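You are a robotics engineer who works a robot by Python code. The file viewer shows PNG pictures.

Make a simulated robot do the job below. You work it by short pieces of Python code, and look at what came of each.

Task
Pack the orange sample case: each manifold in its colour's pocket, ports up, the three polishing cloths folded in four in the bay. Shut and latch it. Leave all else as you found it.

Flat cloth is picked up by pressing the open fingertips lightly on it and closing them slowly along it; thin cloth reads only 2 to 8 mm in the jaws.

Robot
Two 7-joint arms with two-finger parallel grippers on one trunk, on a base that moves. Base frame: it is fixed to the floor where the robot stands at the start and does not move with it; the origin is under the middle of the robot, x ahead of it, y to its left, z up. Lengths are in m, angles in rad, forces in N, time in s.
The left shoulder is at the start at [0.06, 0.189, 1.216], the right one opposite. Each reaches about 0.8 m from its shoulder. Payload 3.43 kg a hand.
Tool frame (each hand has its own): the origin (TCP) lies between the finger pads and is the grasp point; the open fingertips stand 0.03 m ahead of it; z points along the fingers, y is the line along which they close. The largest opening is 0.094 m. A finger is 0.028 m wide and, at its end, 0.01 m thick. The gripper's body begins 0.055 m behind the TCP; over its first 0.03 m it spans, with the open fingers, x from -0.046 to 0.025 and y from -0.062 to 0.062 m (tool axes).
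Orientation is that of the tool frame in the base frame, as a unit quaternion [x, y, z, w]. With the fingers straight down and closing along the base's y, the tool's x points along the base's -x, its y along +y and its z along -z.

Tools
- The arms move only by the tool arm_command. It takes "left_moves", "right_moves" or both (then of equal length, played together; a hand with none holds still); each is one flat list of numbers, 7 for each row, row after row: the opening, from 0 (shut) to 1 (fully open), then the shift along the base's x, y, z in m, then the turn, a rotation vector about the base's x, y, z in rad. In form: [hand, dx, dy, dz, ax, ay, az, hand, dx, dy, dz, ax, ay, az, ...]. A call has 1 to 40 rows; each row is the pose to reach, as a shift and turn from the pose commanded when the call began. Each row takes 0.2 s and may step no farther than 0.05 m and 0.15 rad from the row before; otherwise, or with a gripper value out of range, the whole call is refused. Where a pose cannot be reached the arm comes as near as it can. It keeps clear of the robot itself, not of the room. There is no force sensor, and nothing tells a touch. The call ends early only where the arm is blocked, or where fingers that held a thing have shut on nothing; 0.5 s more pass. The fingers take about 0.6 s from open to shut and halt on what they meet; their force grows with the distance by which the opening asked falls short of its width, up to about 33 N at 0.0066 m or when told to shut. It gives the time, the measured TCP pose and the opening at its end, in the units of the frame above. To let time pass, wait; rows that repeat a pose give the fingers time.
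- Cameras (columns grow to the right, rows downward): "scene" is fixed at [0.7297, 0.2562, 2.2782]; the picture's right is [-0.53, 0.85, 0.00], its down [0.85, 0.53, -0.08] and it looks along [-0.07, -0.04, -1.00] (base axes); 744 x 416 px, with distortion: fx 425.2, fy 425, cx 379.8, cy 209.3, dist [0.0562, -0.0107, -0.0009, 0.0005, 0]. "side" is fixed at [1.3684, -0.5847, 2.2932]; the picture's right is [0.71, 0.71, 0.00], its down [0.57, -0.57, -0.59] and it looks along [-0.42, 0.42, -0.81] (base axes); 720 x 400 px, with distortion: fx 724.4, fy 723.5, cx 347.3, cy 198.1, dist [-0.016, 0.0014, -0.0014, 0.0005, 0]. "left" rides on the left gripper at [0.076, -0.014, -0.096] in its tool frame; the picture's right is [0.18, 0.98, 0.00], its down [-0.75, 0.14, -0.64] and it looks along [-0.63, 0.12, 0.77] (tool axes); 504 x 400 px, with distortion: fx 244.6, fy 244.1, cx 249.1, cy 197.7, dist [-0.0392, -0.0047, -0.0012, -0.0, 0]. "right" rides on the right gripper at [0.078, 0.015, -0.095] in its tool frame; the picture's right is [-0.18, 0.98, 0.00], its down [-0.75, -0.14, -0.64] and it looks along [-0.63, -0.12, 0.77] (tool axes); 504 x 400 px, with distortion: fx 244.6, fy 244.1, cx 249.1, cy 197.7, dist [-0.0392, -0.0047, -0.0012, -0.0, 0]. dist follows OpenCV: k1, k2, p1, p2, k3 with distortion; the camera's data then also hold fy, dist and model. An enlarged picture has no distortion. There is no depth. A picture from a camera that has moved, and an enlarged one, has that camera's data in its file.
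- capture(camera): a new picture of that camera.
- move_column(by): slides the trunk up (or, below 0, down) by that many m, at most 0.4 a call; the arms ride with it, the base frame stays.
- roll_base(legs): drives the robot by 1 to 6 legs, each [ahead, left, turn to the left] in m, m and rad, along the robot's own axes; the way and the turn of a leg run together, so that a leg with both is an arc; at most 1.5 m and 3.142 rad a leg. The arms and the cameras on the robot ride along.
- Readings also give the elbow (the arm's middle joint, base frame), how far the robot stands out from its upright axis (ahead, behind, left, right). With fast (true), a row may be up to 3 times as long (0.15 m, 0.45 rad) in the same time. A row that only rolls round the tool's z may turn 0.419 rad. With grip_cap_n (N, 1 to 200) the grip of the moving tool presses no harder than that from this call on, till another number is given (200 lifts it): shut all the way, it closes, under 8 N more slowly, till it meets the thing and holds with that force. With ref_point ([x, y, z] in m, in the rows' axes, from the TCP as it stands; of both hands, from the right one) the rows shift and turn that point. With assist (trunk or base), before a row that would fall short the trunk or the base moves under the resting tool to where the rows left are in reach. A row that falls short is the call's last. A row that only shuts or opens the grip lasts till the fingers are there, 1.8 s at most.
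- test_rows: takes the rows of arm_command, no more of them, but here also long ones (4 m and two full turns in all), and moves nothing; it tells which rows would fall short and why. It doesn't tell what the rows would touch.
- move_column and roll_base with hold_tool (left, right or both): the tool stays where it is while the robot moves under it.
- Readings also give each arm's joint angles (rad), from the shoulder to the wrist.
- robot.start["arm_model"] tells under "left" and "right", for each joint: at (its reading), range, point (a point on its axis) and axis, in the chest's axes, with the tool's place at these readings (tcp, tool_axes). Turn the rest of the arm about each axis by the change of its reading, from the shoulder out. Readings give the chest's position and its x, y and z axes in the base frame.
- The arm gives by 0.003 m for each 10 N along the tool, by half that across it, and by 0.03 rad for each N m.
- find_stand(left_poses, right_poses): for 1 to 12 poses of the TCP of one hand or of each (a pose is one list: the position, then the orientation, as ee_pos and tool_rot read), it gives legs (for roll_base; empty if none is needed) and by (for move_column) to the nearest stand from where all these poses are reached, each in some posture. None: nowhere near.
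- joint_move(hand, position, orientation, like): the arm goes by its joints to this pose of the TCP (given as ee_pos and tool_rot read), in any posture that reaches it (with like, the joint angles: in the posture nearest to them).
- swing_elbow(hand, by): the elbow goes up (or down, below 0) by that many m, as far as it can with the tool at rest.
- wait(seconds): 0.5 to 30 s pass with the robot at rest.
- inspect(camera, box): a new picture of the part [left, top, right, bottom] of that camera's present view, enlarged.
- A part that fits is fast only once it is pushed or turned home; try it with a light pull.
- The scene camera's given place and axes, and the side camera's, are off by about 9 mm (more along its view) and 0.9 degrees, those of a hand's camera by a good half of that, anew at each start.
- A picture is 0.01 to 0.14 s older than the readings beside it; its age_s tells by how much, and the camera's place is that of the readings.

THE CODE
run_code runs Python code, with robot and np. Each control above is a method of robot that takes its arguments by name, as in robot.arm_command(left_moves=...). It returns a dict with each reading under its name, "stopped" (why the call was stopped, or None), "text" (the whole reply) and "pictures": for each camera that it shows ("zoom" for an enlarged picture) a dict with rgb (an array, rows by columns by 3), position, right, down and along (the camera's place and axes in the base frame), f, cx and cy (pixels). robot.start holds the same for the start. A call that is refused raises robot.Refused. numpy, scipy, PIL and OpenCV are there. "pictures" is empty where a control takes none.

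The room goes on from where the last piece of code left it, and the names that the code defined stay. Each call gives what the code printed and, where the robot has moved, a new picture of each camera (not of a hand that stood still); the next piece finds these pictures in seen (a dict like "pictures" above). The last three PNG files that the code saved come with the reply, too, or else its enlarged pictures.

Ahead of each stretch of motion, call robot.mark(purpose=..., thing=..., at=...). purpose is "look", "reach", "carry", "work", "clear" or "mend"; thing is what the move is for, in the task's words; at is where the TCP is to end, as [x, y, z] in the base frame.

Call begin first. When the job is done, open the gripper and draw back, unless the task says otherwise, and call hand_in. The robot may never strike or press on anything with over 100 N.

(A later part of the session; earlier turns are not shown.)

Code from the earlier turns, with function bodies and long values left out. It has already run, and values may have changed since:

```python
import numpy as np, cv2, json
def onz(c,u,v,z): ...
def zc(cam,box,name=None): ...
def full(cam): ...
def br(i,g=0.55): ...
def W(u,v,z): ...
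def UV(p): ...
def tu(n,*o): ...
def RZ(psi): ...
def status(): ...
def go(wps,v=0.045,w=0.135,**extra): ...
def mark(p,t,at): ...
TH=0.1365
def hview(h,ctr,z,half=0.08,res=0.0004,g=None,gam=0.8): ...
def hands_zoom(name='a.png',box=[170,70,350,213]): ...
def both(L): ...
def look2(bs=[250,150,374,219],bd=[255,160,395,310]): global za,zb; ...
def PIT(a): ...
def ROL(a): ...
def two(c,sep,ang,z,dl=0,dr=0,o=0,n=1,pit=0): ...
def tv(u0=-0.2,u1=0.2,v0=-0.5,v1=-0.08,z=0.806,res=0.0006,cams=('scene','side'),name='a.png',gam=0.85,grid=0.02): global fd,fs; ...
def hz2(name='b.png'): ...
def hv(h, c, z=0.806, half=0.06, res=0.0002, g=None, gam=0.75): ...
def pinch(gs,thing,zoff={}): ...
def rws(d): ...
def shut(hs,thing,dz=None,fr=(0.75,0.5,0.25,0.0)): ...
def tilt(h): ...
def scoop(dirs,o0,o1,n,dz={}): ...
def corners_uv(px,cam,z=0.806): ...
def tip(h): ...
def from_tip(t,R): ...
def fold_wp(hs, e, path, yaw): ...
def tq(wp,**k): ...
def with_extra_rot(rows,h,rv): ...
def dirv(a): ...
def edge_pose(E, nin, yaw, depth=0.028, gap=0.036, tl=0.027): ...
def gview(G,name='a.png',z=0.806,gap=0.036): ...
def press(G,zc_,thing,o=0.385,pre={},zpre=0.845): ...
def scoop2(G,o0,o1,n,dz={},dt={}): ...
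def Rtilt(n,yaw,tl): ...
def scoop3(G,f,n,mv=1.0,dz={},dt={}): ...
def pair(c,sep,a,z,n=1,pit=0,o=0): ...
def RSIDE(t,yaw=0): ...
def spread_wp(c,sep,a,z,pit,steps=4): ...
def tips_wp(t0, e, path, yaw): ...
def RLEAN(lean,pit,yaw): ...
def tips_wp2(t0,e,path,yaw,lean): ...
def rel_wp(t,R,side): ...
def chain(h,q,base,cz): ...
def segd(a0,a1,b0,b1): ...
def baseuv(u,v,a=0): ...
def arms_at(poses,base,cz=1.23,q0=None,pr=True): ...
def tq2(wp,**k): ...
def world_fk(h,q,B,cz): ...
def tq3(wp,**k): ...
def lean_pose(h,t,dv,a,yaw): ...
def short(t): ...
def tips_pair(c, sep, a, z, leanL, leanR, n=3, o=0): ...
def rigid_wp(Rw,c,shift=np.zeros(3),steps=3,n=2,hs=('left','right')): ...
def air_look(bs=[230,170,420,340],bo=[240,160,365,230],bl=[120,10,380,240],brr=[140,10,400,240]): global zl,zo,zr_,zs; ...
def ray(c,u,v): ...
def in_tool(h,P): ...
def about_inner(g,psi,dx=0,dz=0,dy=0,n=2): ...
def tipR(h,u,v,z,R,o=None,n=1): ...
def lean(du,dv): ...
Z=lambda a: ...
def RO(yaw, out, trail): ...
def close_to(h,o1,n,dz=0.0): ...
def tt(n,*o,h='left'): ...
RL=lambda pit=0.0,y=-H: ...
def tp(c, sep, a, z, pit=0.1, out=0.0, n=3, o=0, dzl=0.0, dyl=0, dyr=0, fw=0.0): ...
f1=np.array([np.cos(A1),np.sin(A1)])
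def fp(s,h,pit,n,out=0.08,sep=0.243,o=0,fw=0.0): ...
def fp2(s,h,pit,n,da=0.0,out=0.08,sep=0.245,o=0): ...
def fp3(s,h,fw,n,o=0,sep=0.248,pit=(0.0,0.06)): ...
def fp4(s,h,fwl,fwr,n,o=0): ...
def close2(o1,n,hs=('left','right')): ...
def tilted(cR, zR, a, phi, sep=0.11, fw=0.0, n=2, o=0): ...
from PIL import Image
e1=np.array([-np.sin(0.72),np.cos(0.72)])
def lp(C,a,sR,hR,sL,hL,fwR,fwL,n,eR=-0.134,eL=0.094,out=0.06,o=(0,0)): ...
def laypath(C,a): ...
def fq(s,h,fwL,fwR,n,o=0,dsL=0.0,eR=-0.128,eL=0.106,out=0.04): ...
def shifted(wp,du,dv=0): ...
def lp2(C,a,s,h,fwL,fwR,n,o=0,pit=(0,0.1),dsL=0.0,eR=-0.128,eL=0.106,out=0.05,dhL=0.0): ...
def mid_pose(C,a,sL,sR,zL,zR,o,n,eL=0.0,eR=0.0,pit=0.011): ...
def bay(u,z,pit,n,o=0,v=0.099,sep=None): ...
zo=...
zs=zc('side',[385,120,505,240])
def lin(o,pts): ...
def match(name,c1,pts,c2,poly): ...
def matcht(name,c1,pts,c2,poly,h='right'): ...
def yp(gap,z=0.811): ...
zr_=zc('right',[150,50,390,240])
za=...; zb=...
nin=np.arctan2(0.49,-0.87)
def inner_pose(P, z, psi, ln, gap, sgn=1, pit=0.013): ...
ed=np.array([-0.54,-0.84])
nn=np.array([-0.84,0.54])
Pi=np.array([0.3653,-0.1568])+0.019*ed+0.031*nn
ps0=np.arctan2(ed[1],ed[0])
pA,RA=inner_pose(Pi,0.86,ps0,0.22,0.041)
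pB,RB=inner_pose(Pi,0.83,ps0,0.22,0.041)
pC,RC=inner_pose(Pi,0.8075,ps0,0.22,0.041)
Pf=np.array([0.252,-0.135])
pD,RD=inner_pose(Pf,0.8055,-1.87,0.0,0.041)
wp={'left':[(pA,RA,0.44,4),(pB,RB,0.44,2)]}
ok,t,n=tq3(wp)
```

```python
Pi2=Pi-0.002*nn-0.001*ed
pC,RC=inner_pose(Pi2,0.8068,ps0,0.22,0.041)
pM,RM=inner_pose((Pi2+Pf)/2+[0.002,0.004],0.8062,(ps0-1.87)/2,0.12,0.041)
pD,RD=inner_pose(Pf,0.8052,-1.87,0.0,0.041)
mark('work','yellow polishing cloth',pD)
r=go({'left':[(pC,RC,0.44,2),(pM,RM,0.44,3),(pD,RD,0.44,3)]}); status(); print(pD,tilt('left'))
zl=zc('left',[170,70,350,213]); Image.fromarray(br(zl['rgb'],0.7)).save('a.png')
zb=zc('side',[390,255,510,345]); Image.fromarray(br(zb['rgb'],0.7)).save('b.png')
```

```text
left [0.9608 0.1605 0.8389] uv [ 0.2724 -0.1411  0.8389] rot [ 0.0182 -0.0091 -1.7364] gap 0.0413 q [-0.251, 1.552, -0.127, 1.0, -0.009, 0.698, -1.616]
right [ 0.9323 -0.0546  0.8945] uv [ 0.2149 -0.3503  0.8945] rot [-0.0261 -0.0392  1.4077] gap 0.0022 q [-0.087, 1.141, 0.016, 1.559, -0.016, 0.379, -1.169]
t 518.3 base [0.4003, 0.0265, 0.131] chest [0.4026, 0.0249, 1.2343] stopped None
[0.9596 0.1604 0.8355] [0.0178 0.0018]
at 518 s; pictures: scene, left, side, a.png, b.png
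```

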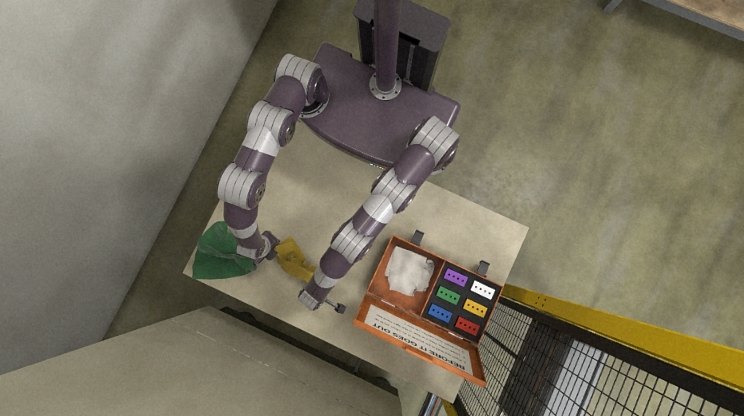

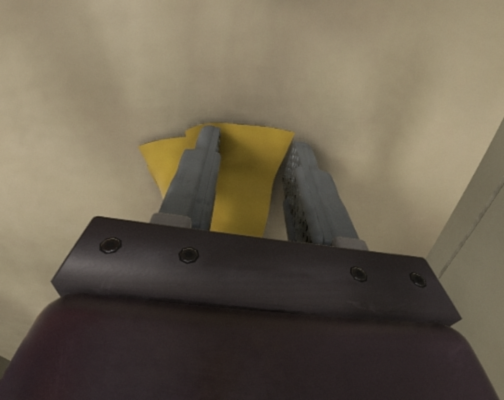

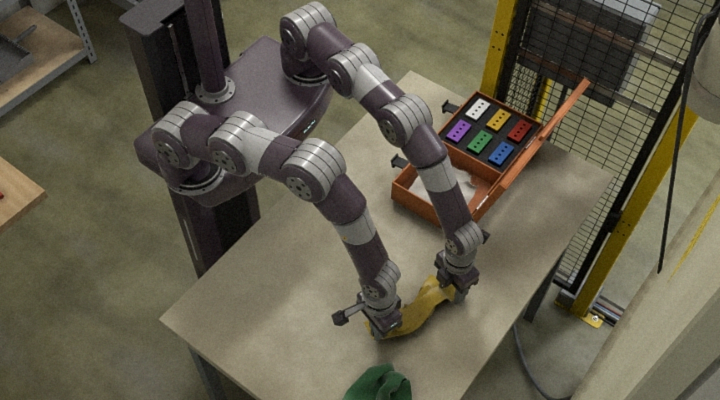

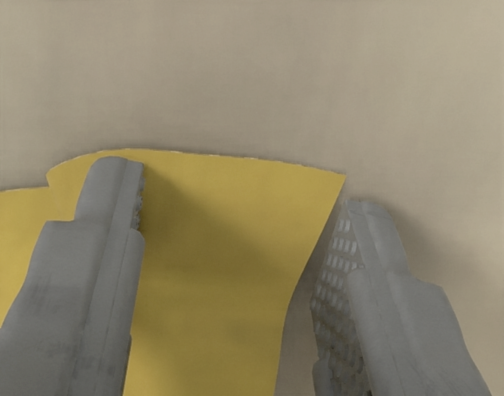

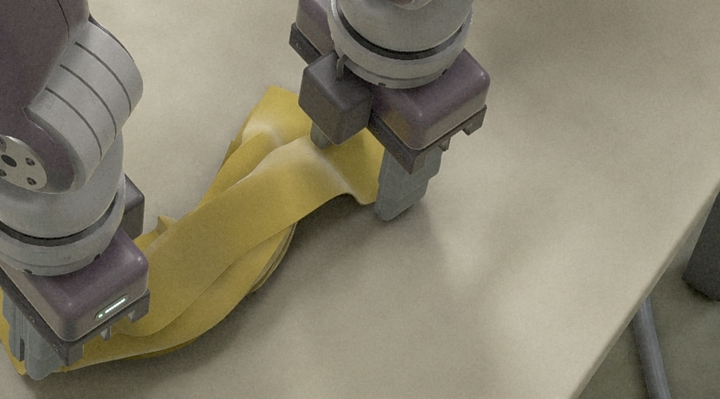

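```python
Pf2=Pf+0.001*np.array([0.95,-0.3])
a1=inner_pose(Pf2,0.8068,-1.87,-0.09,0.043); a2=inner_pose(Pf2,0.8068,-1.87,-0.11,0.017)
mark('work','yellow polishing cloth',a2[0])
r=go({'left':[(*a1,0.043/0.094,2),(*a2,0.017/0.094,4)]}); status(); print(a2[0],tilt('left'))
zl=zc('left',[170,70,350,213]); Image.fromarray(br(zl['rgb'],0.7)).save('a.png')
zb=zc('side',[410,260,500,330]); Image.fromarray(br(zb['rgb'],0.7)).save('b.png')
```

```text
left [0.953  0.1614 0.837 ] uv [ 0.2648 -0.1392  0.837 ] rot [-0.0705  0.0864 -1.7252] gap 0.0169 q [-0.251, 1.646, -0.168, 0.848, -0.01, 0.911, -1.602]
right [ 0.9322 -0.0548  0.8946] uv [ 0.2148 -0.3505  0.8946] rot [-0.0261 -0.0392  1.4077] gap 0.0022 q [-0.087, 1.141, 0.016, 1.559, -0.016, 0.38, -1.169]
t 520.0 base [0.4003, 0.0265, 0.131] chest [0.4024, 0.0247, 1.2343] stopped None
[0.9519 0.1617 0.8358] [-0.0931  0.0304]
at 520 s; pictures: scene, left, side, a.png, b.png
```

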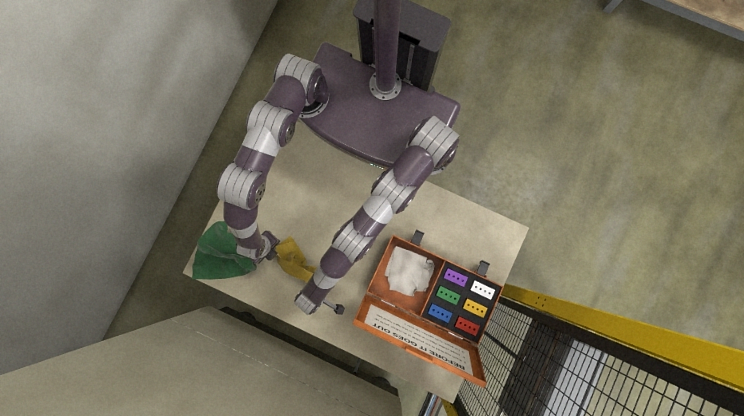

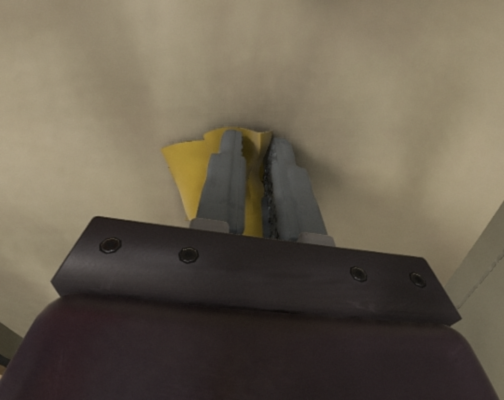

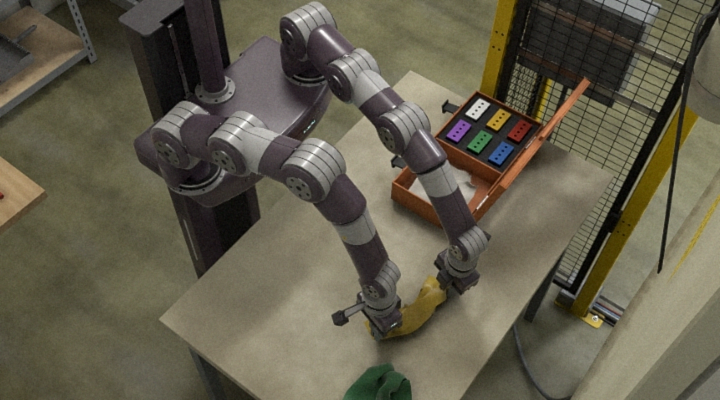

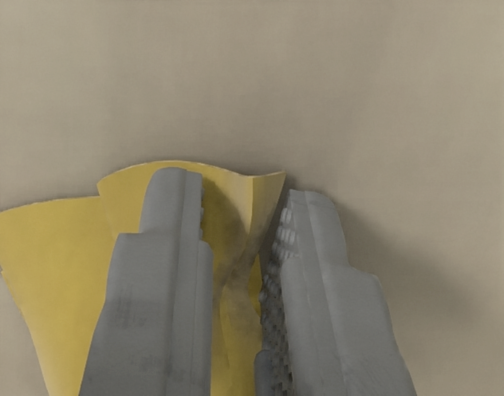

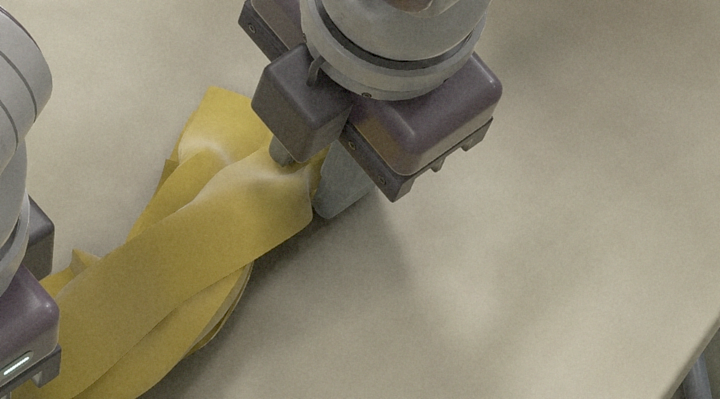

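```python
a3=inner_pose(Pf2,0.806,-1.87,-0.08,0.002)
r=go({'left':[(*a3,0.0,3)]}); print(r['left_finger_gap'],r['left_ee_pos'])
mark('carry','yellow polishing cloth',W(0.245,-0.13,0.885))
r=go({'left':[(W(0.25,-0.135,0.885),PIT(0.05)*RZ(TH-1.75),0.0,3)]}); status()
zl=zc('left',[150,50,390,240]); Image.fromarray(br(zl['rgb'],0.7)).save('a.png')
zb=zc('side',[390,245,510,345]); Image.fromarray(br(zb['rgb'],0.7)).save('b.png')
```

```text
0.0022 [0.9435, 0.1627, 0.8373]
left [0.9365 0.1639 0.8796] uv [ 0.2488 -0.1344  0.8796] rot [ 0.0469 -0.0335 -1.6114] gap 0.0022 q [-0.253, 1.302, -0.044, 1.299, -0.031, 0.532, -1.468]
right [ 0.9324 -0.0545  0.8946] uv [ 0.215  -0.3503  0.8946] rot [-0.0261 -0.0392  1.4077] gap 0.0022 q [-0.087, 1.14, 0.016, 1.56, -0.016, 0.379, -1.169]
t 522.7 base [0.4003, 0.0265, 0.131] chest [0.403, 0.025, 1.2343] stopped None
at 523 s; pictures: scene, left, side, a.png, b.png
```

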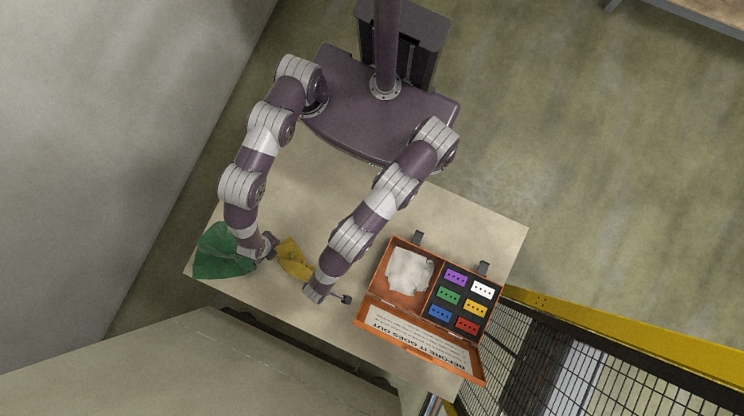

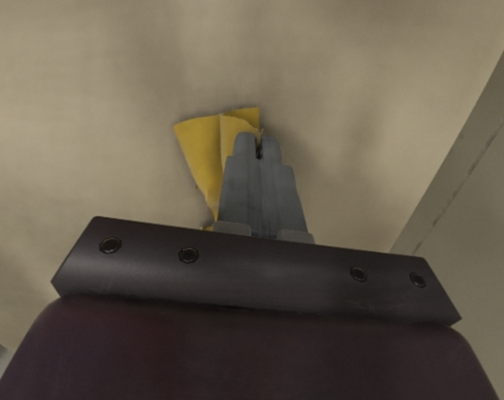

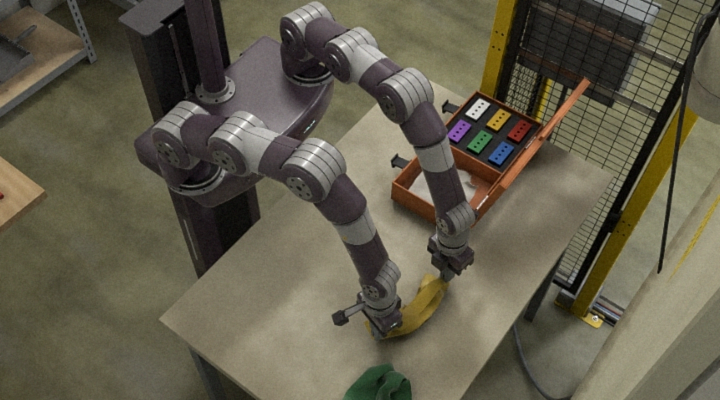

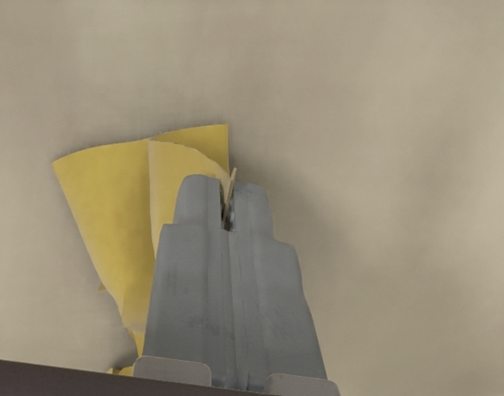

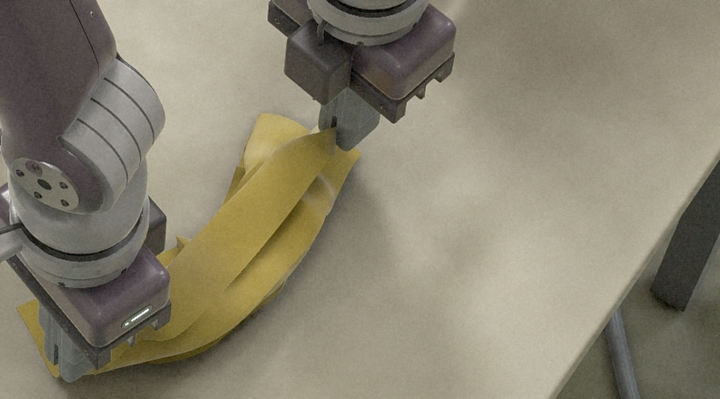

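```python
L=[tp((0.21,-0.242),0.222,0.03,0.95,(0.08,0.1),out=0.03,n=3),
   tp((0.175,-0.237),0.226,0.38,1.04,(0.1,0.16),out=0.05,n=3),
   tp((0.145,-0.23),0.228,0.72,1.105,(0.1,0.22),out=0.08,n=3)]
wp=both(L); ok,t,n=tq3(wp); print(ok,t,n)
if ok:
    mark('carry','yellow polishing cloth',wp['left'][-1][0]); r=go(wp); status(); air_look(bs=[290,180,480,340],bo=[240,195,385,285])
```

```text
True every row is in reach 9
left [0.7583 0.1281 1.1341] uv [ 0.0674 -0.1457  1.1341] rot [ 0.0756 -0.0082 -0.7153] gap 0.0022 q [-0.459, 0.318, 0.003, 2.124, -0.117, 0.688, -0.304]
right [ 0.9241 -0.0182  1.1338] uv [ 0.2118 -0.3132  1.1338] rot [-0.3446 -0.1011  2.402 ] gap 0.0022 q [-0.216, 0.55, -0.068, 1.857, -0.218, 0.559, -1.897]
t 525.7 base [0.4003, 0.0265, 0.131] chest [0.402, 0.0248, 1.2342] stopped None
at 526 s; pictures: scene, right, left, side, a.png, b.png
```

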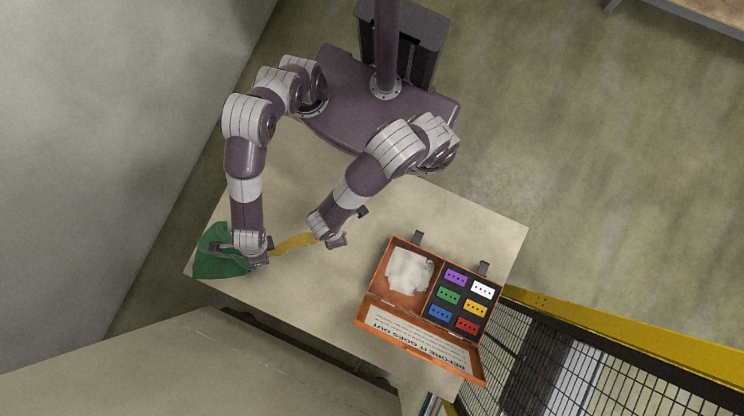

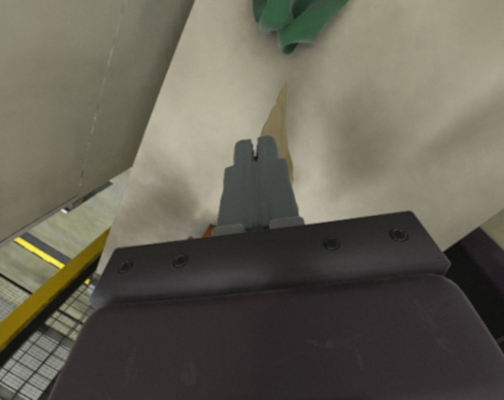

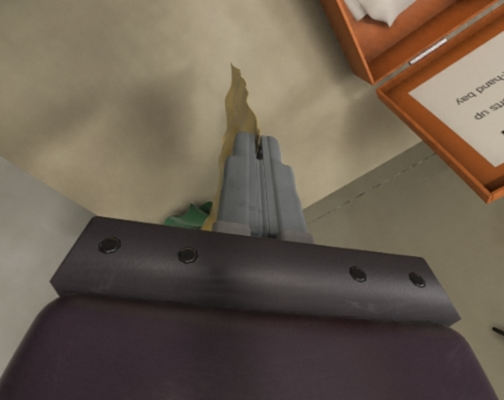

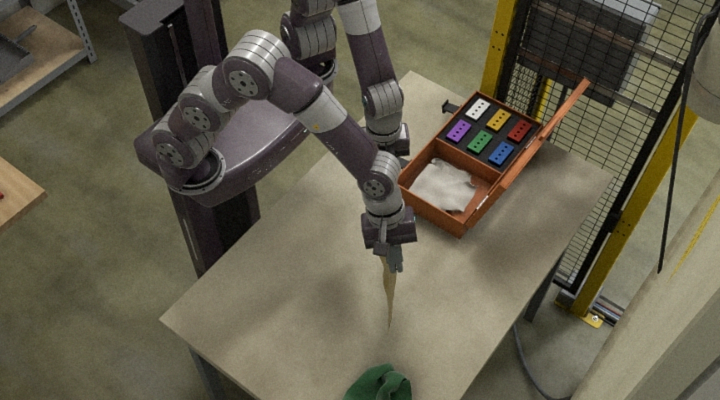

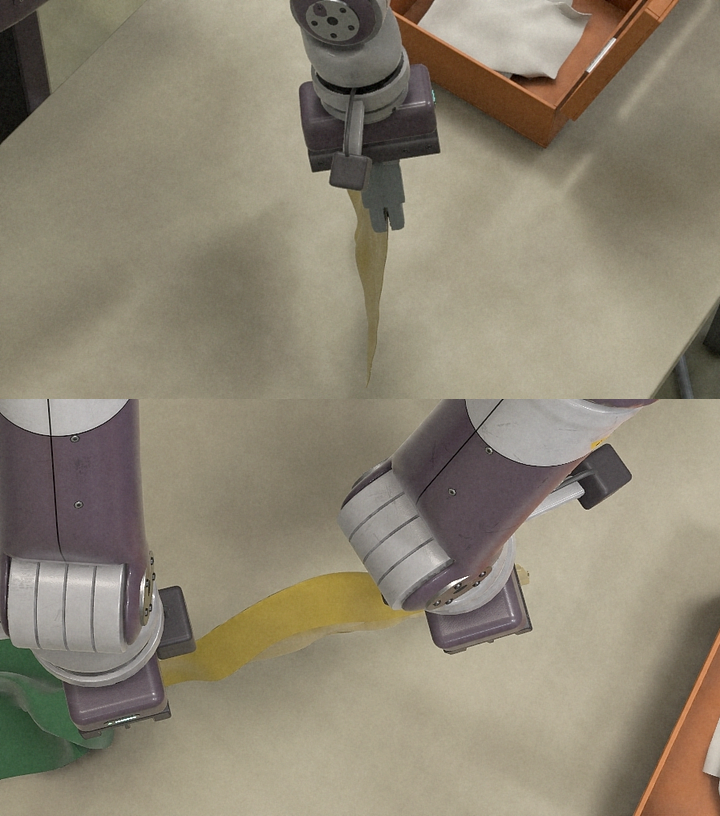

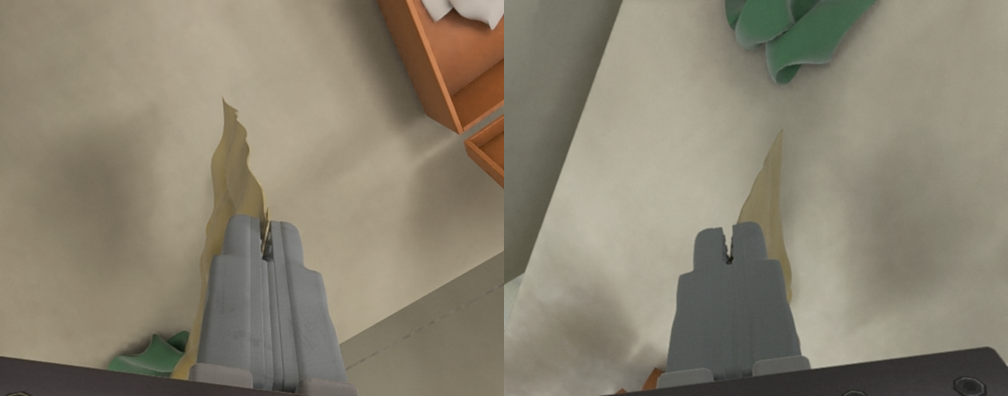

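```python
BR=tu('bottom right',(zs,369,386),(zr_,277,129))
BL=tu('bottom left',(zo,528,568-399),(zl,223,97)); tu('bottom left',(zo,529,583-399),(zl,223,97))
c0=np.array([0.145,-0.23])
for n,p in (('BL',BL),('BR',BR),('tl',UV(tip('left'))),('tr',UV(tip('right')))): print(n,round((p[:2]-c0)@e1,3),round((p[:2]-c0)@f1,3),round(p[2],3))
zo2=zc('scene',[255,222,335,267]); Image.fromarray(br(zo2['rgb'],0.75)).save('a.png')
zs2=zc('side',[360,240,430,300]); Image.fromarray(br(zs2['rgb'],0.75)).save('b.png')
```

```text
bottom right [ 0.2397 -0.3489  0.8923] [0.0025, 0.0025]
bottom left [ 0.0566 -0.1429  0.8805] [0.0016, 0.0016]
bottom left [ 0.0662 -0.1457  0.8206] [0.0013, 0.0013]
BL 0.124 -0.009 0.88
BR -0.152 -0.007 0.892
tl 0.115 -0.001 1.104
tr -0.113 0.0 1.105
at 527 s; pictures: a.png, b.png
```

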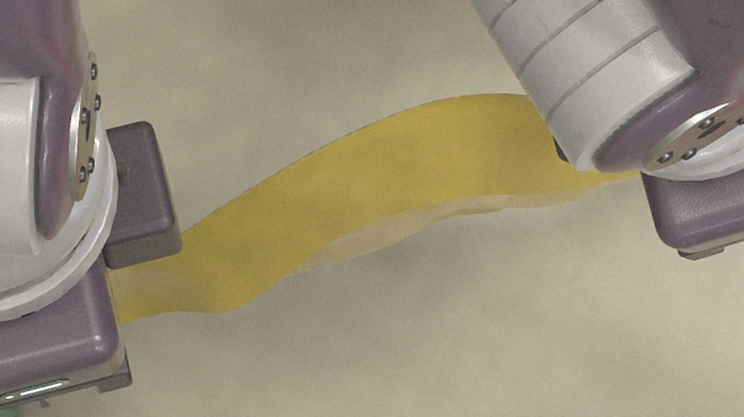

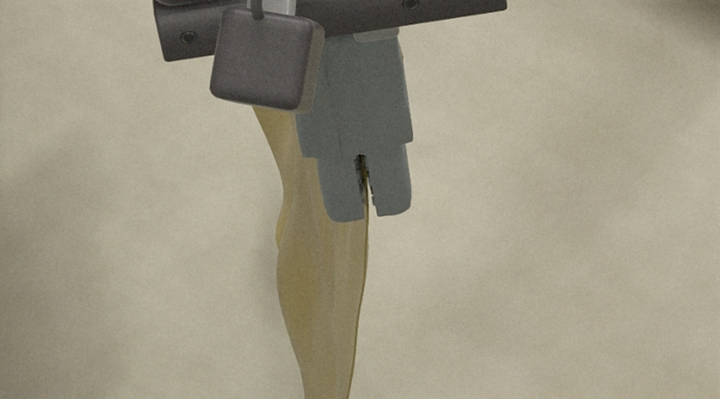

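```python
CC=np.array([0.155,-0.235]); A1=0.72
L=[fp(0.085,0.268,(0.12,0.32),3,sep=0.236),fp(0.06,0.232,(0.1,0.3),2,sep=0.237),fp(0,0.18,(0.06,0.22),3,sep=0.237),fp(-0.078,0.118,(0,0.12),4,sep=0.237),fp(-0.055,0.098,(0,0.1),2,sep=0.237)]
wp=both(L); ok,t,n=tq3(wp); print(ok,t,n)
if ok:
    mark('work','yellow polishing cloth',wp['left'][-1][0]); r=go(wp); status(); tv(-0.02,0.34,-0.42,-0.04,res=0.00055); hands_zoom('b.png',[100,40,440,290])
```

```text
True every row is in reach 14
left [0.7344 0.086  0.9326] uv [ 0.038  -0.1841  0.9326] rot [ 0.0286  0.0777 -0.7153] gap 0.0022 q [-0.571, 0.777, 0.257, 1.948, -0.099, 0.237, -0.182]
right [ 0.9074 -0.0664  0.9318] uv [ 0.1887 -0.3586  0.9318] rot [-0.2155 -0.026   2.4249] gap 0.0022 q [-0.108, 0.911, 0.14, 1.77, -0.431, 0.187, -1.77]
t 530.7 base [0.4003, 0.0265, 0.131] chest [0.4025, 0.0247, 1.2343] stopped None
at 531 s; pictures: scene, right, left, side, a.png, b.png
```

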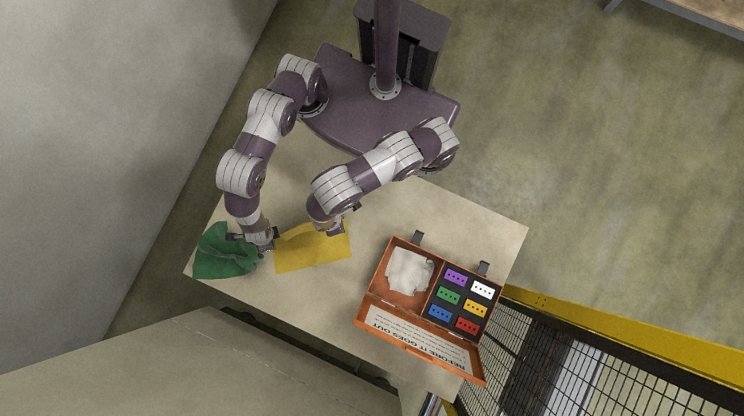

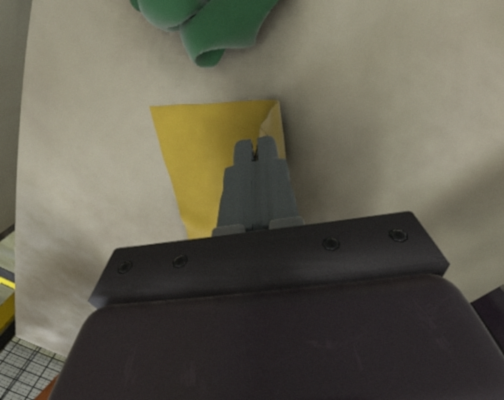

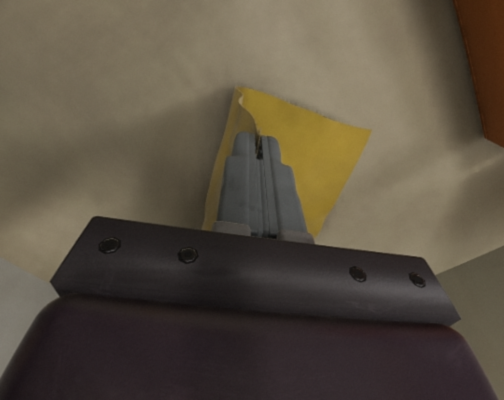

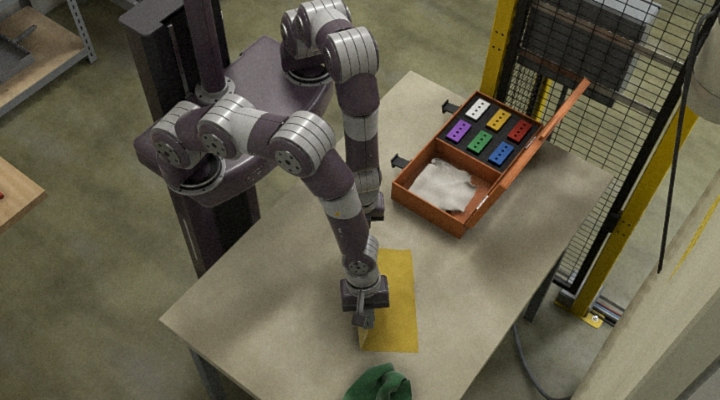

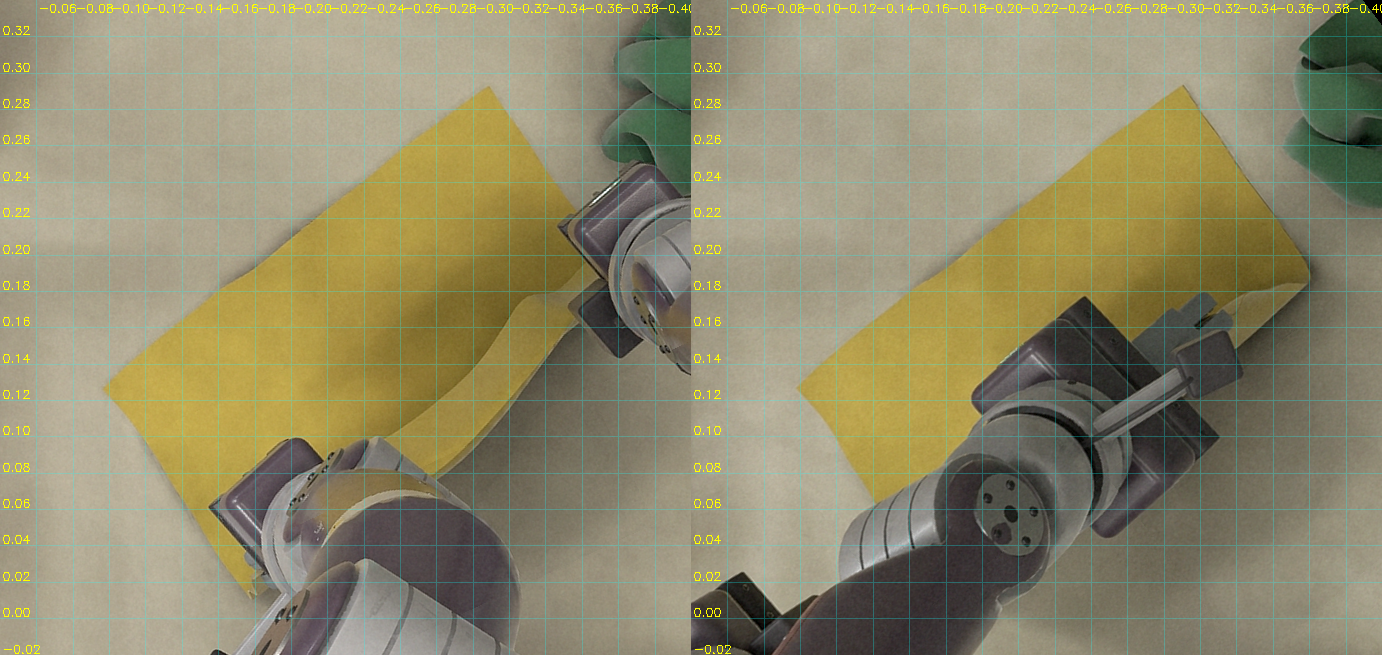

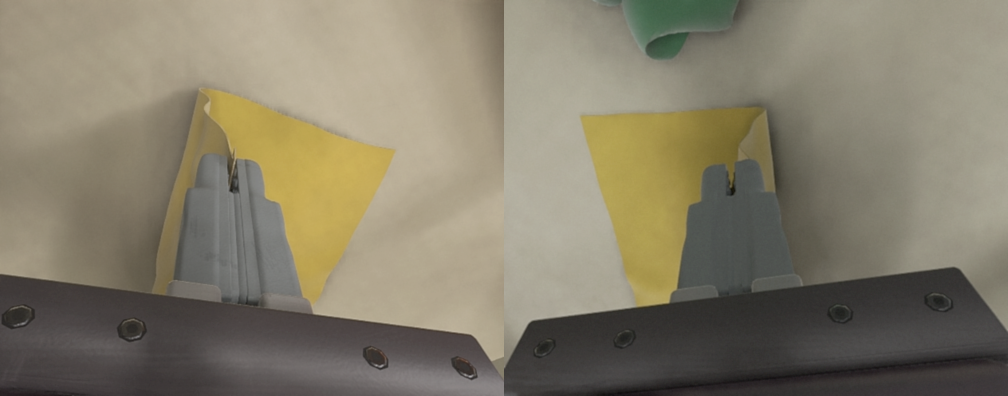

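```python
FMy=np.array([0.21,-0.2025]); AY=0.645
def fy(s,h,fw,n,o=0,dsL=0.0,pit=(0,0.05)): return lp2(FMy,AY,s,h,fw,fw,n,o=o,pit=pit,eR=-0.122,eL=0.119,out=0.05,dsL=dsL)
L=[fy(-0.085,0.07,0.05,2),fy(-0.057,0.04,0.15,2),fy(-0.048,0.02,0.2,2)]
wp=both(L); ok,t,n=tq3(wp); print(ok,t,n)
if ok:
    mark('work','yellow polishing cloth',wp['left'][-1][0]); r=go(wp); status(); tv(-0.02,0.34,-0.42,-0.04,res=0.00055); hands_zoom('b.png',[120,50,400,270])
```

```text
True every row is in reach 6
left [0.7863 0.1367 0.853 ] uv [ 0.0963 -0.141   0.853 ] rot [ 0.2056 -0.037  -0.7814] gap 0.0022 q [-0.482, 0.757, 0.813, 1.398, -1.019, 0.234, 0.564]
right [ 0.9517 -0.0328  0.8529] uv [ 0.2371 -0.3314  0.8529] rot [-0.204  -0.2448  2.3337] gap 0.0022 q [-0.094, 1.161, 0.202, 1.438, 0.56, 0.113, -2.669]
t 533.4 base [0.4003, 0.0265, 0.131] chest [0.4026, 0.0248, 1.2343] stopped None
at 533 s; pictures: scene, right, left, side, a.png, b.png
```

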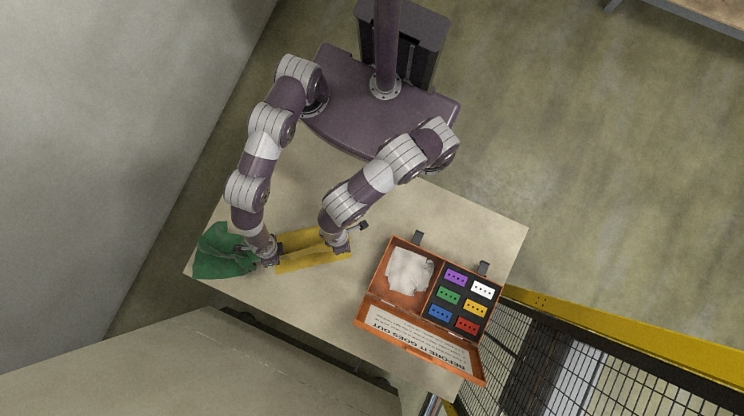

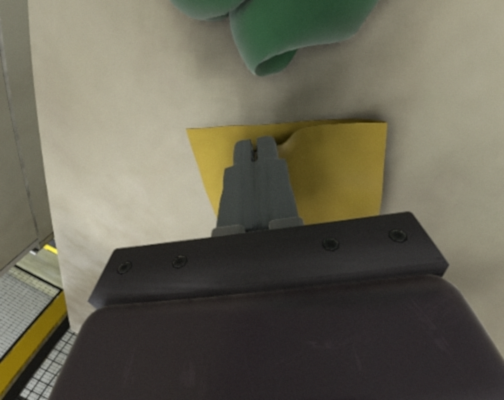

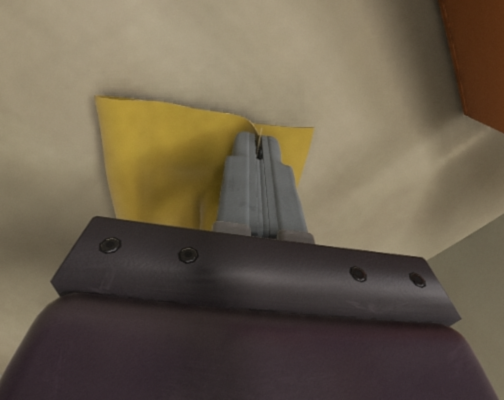

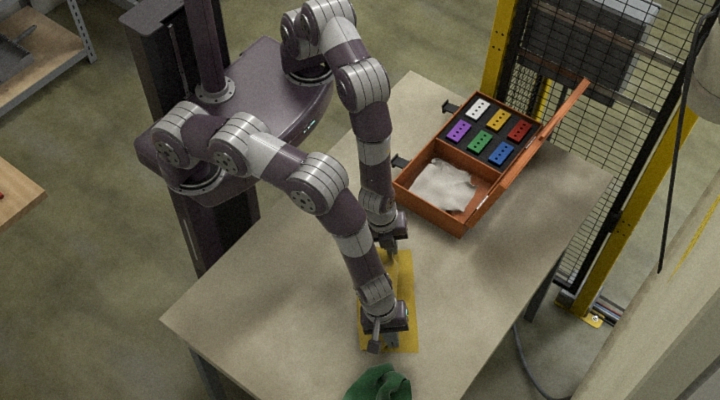

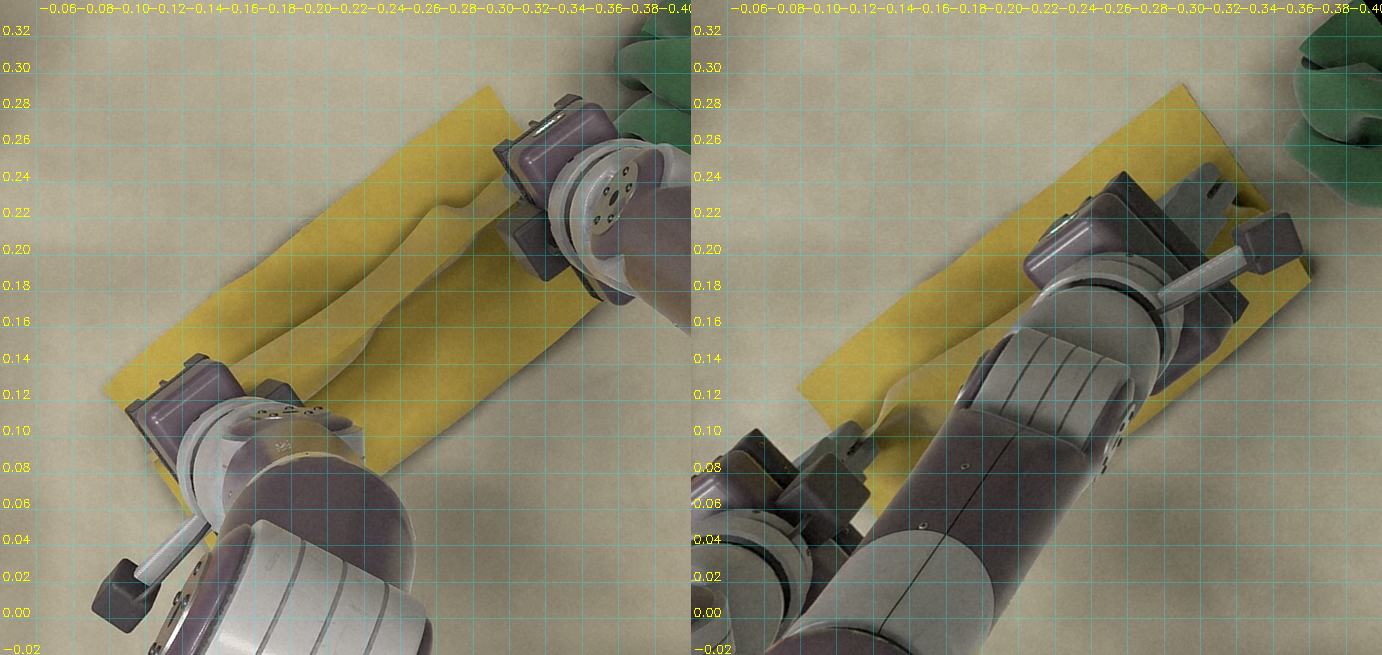

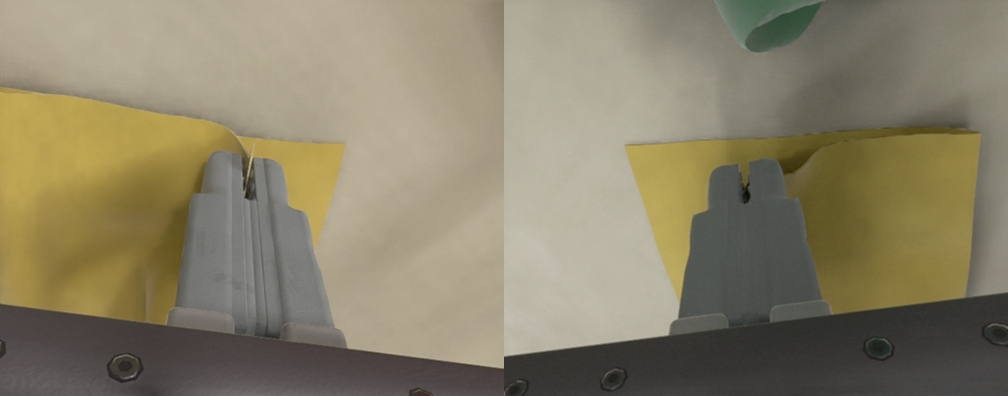

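```python
fY=np.array([np.cos(AY),np.sin(AY)]); eY=np.array([-fY[1],fY[0]])
def se(p,F=None,a=None):
    F=FMy if F is None else F; a=AY if a is None else a; f=np.array([np.cos(a),np.sin(a)]); e=np.array([-f[1],f[0]]); d=np.array(p[:2])-F; return (round(float(d@f),4),round(float(d@e),4))
cl=full('left'); cr=full('right')
for n,c,px,z in (('L fold',cl,(96,97),0.809),('L far',cl,(313,127),0.805),('R fold',cr,(387,122),0.809),('R far',cr,(187,128),0.805)): print(n,se(UV(onz(c,*px,z))))
za=zc('scene',[268,222,358,275]); zb=zc('side',[350,235,440,330])
Image.fromarray(br(np.vstack([za['rgb'][:,:720],zb['rgb']]),0.75)).save('a.png')
```

```text
L fold (-0.1323, 0.139)
L far (-0.005, 0.1354)
R fold (-0.1231, -0.1349)
R far (0.007, -0.1405)
at 533 s; pictures: a.png
```

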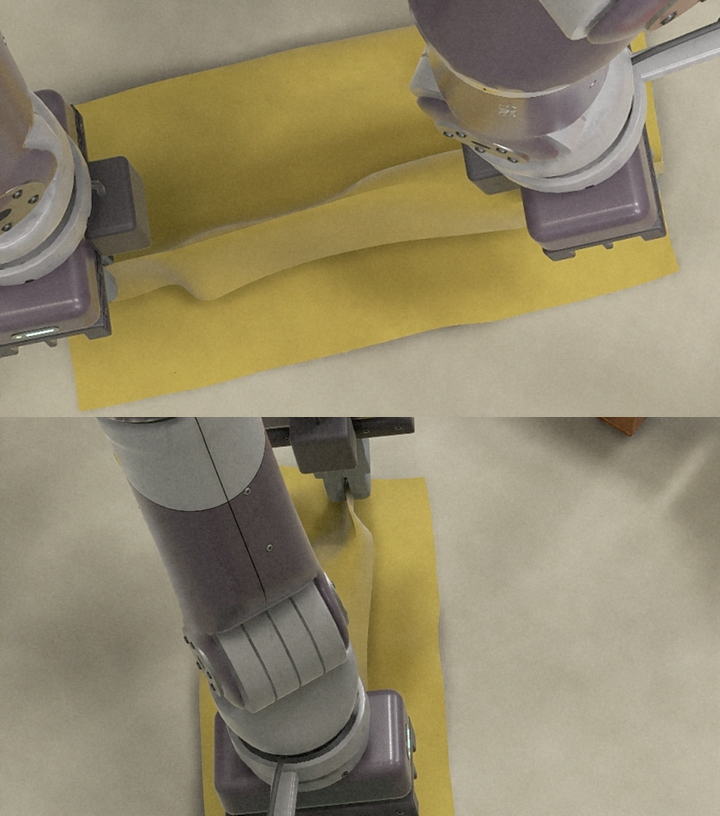

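```python
L=[fy(-0.07,0.052,0.12,2,pit=(0,0.02)),fy(-0.095,0.06,0.05,2,pit=(0,0.02)),fy(-0.072,0.038,0.08,2,pit=(0,0.0),dsL=-0.003),fy(-0.059,0.016,0.1,2,pit=(0,0.0),dsL=-0.004)]
wp=both(L); ok,t,n=tq3(wp); print(ok,t,n)
if ok:
    mark('mend','yellow polishing cloth',wp['left'][-1][0]); r=go(wp); status(); tv(-0.02,0.34,-0.42,-0.04,res=0.00055); hands_zoom('b.png',[120,50,400,270])
```

```text
True every row is in reach 8
left [0.777  0.1285 0.8501] uv [ 0.086  -0.1478  0.8501] rot [ 0.115   0.0123 -0.7947] gap 0.0022 q [-0.463, 0.894, 0.555, 1.573, -0.759, 0.166, 0.284]
right [ 0.9479 -0.038   0.8495] uv [ 0.2326 -0.336   0.8495] rot [-0.1071 -0.0893  2.3513] gap 0.0022 q [-0.11, 1.286, 0.002, 1.45, 0.021, 0.29, -2.128]
t 535.5 base [0.4003, 0.0265, 0.131] chest [0.403, 0.0248, 1.2343] stopped None
at 536 s; pictures: scene, right, left, side, a.png, b.png
```

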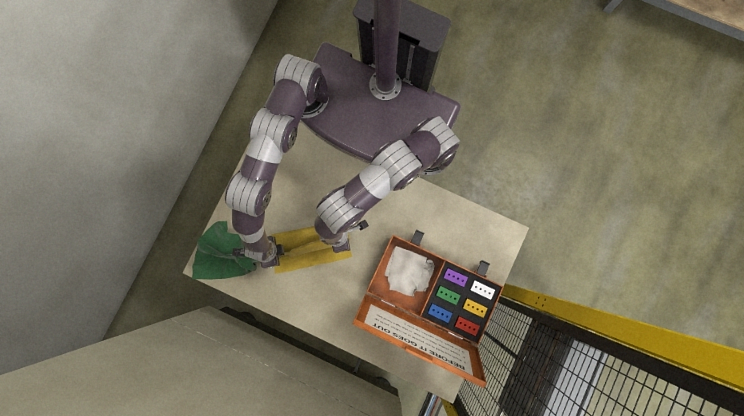

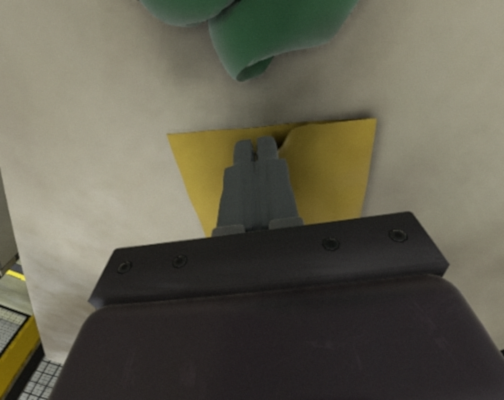

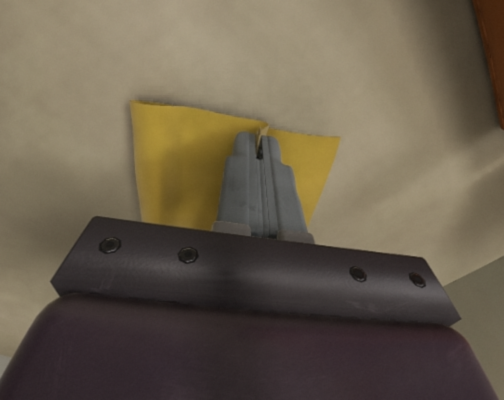

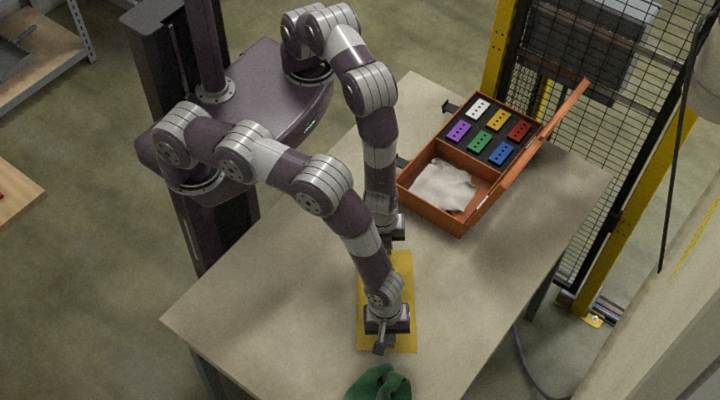

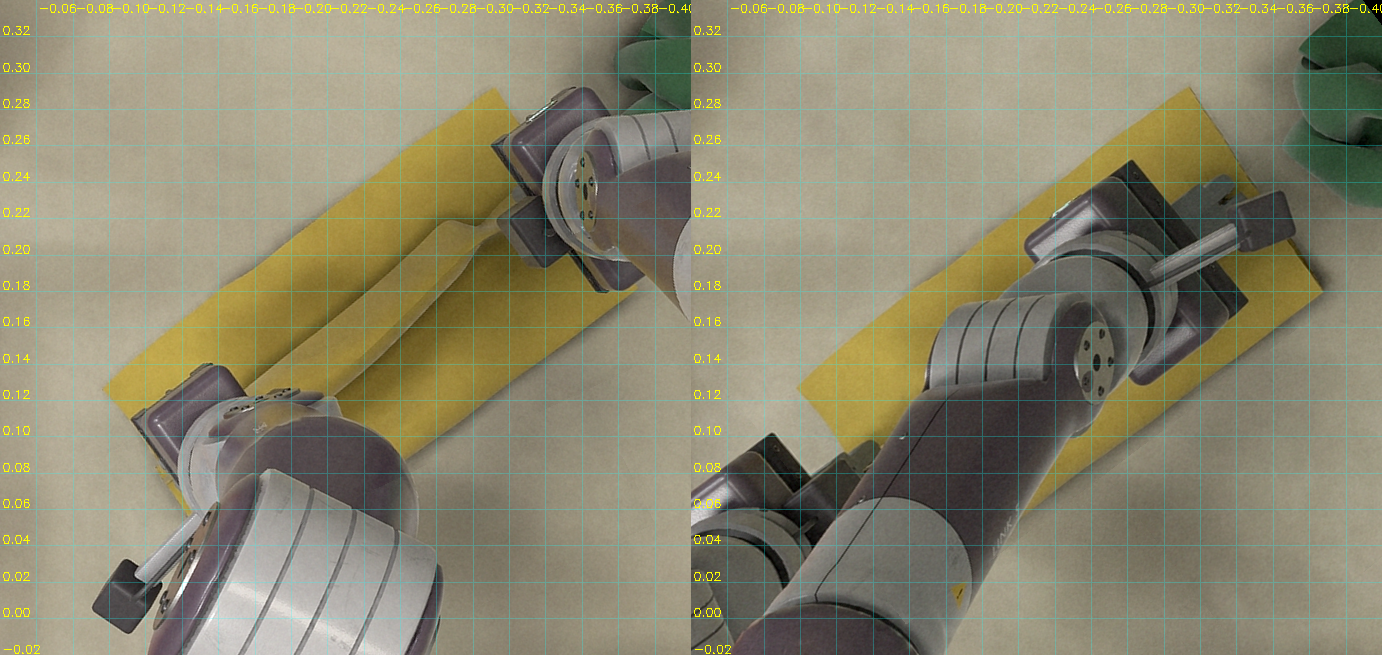

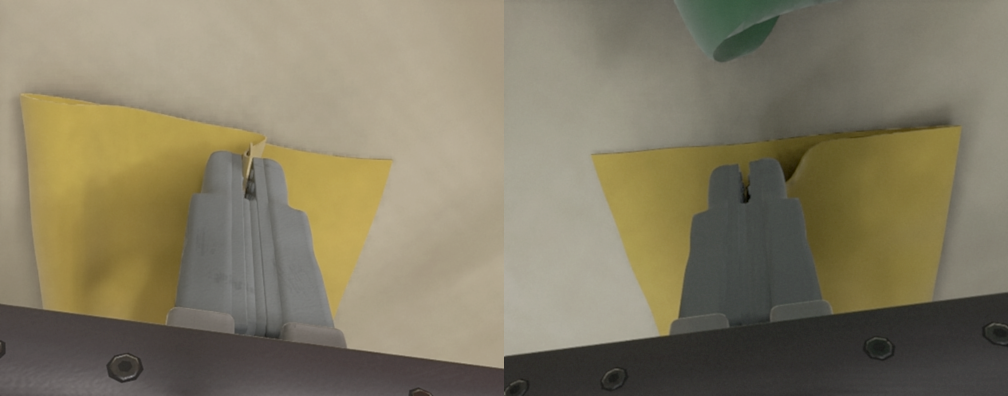

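```python
L=[fy(-0.041,0.02,0.08,3,o=0.38,pit=(0,0.0),dsL=-0.001),fy(-0.037,0.065,0.02,2,o=0.5,pit=(0,0.0))]
wp=both(L); ok,t,n=tq3(wp); print(ok,t,n)
if ok:
    mark('clear','yellow polishing cloth',wp['left'][-1][0]); r=go(wp); status(); tv(-0.02,0.34,-0.42,-0.04,res=0.00055); hands_zoom('b.png',[120,50,400,270])
```

```text
True every row is in reach 5
left [0.7989 0.1472 0.8985] uv [ 0.1102 -0.1323  0.8985] rot [ 0.0349  0.0369 -0.7839] gap 0.0469 q [-0.356, 0.96, 0.164, 1.819, -0.182, 0.23, -0.386]
right [ 0.9659 -0.0207  0.8988] uv [ 0.2528 -0.3213  0.8988] rot [-0.0714 -0.0051  2.3542] gap 0.0469 q [-0.15, 1.244, -0.059, 1.379, -0.066, 0.531, -2.012]
t 537.2 base [0.4003, 0.0265, 0.131] chest [0.4033, 0.0246, 1.2344] stopped None
at 537 s; pictures: scene, right, left, side, a.png, b.png
```

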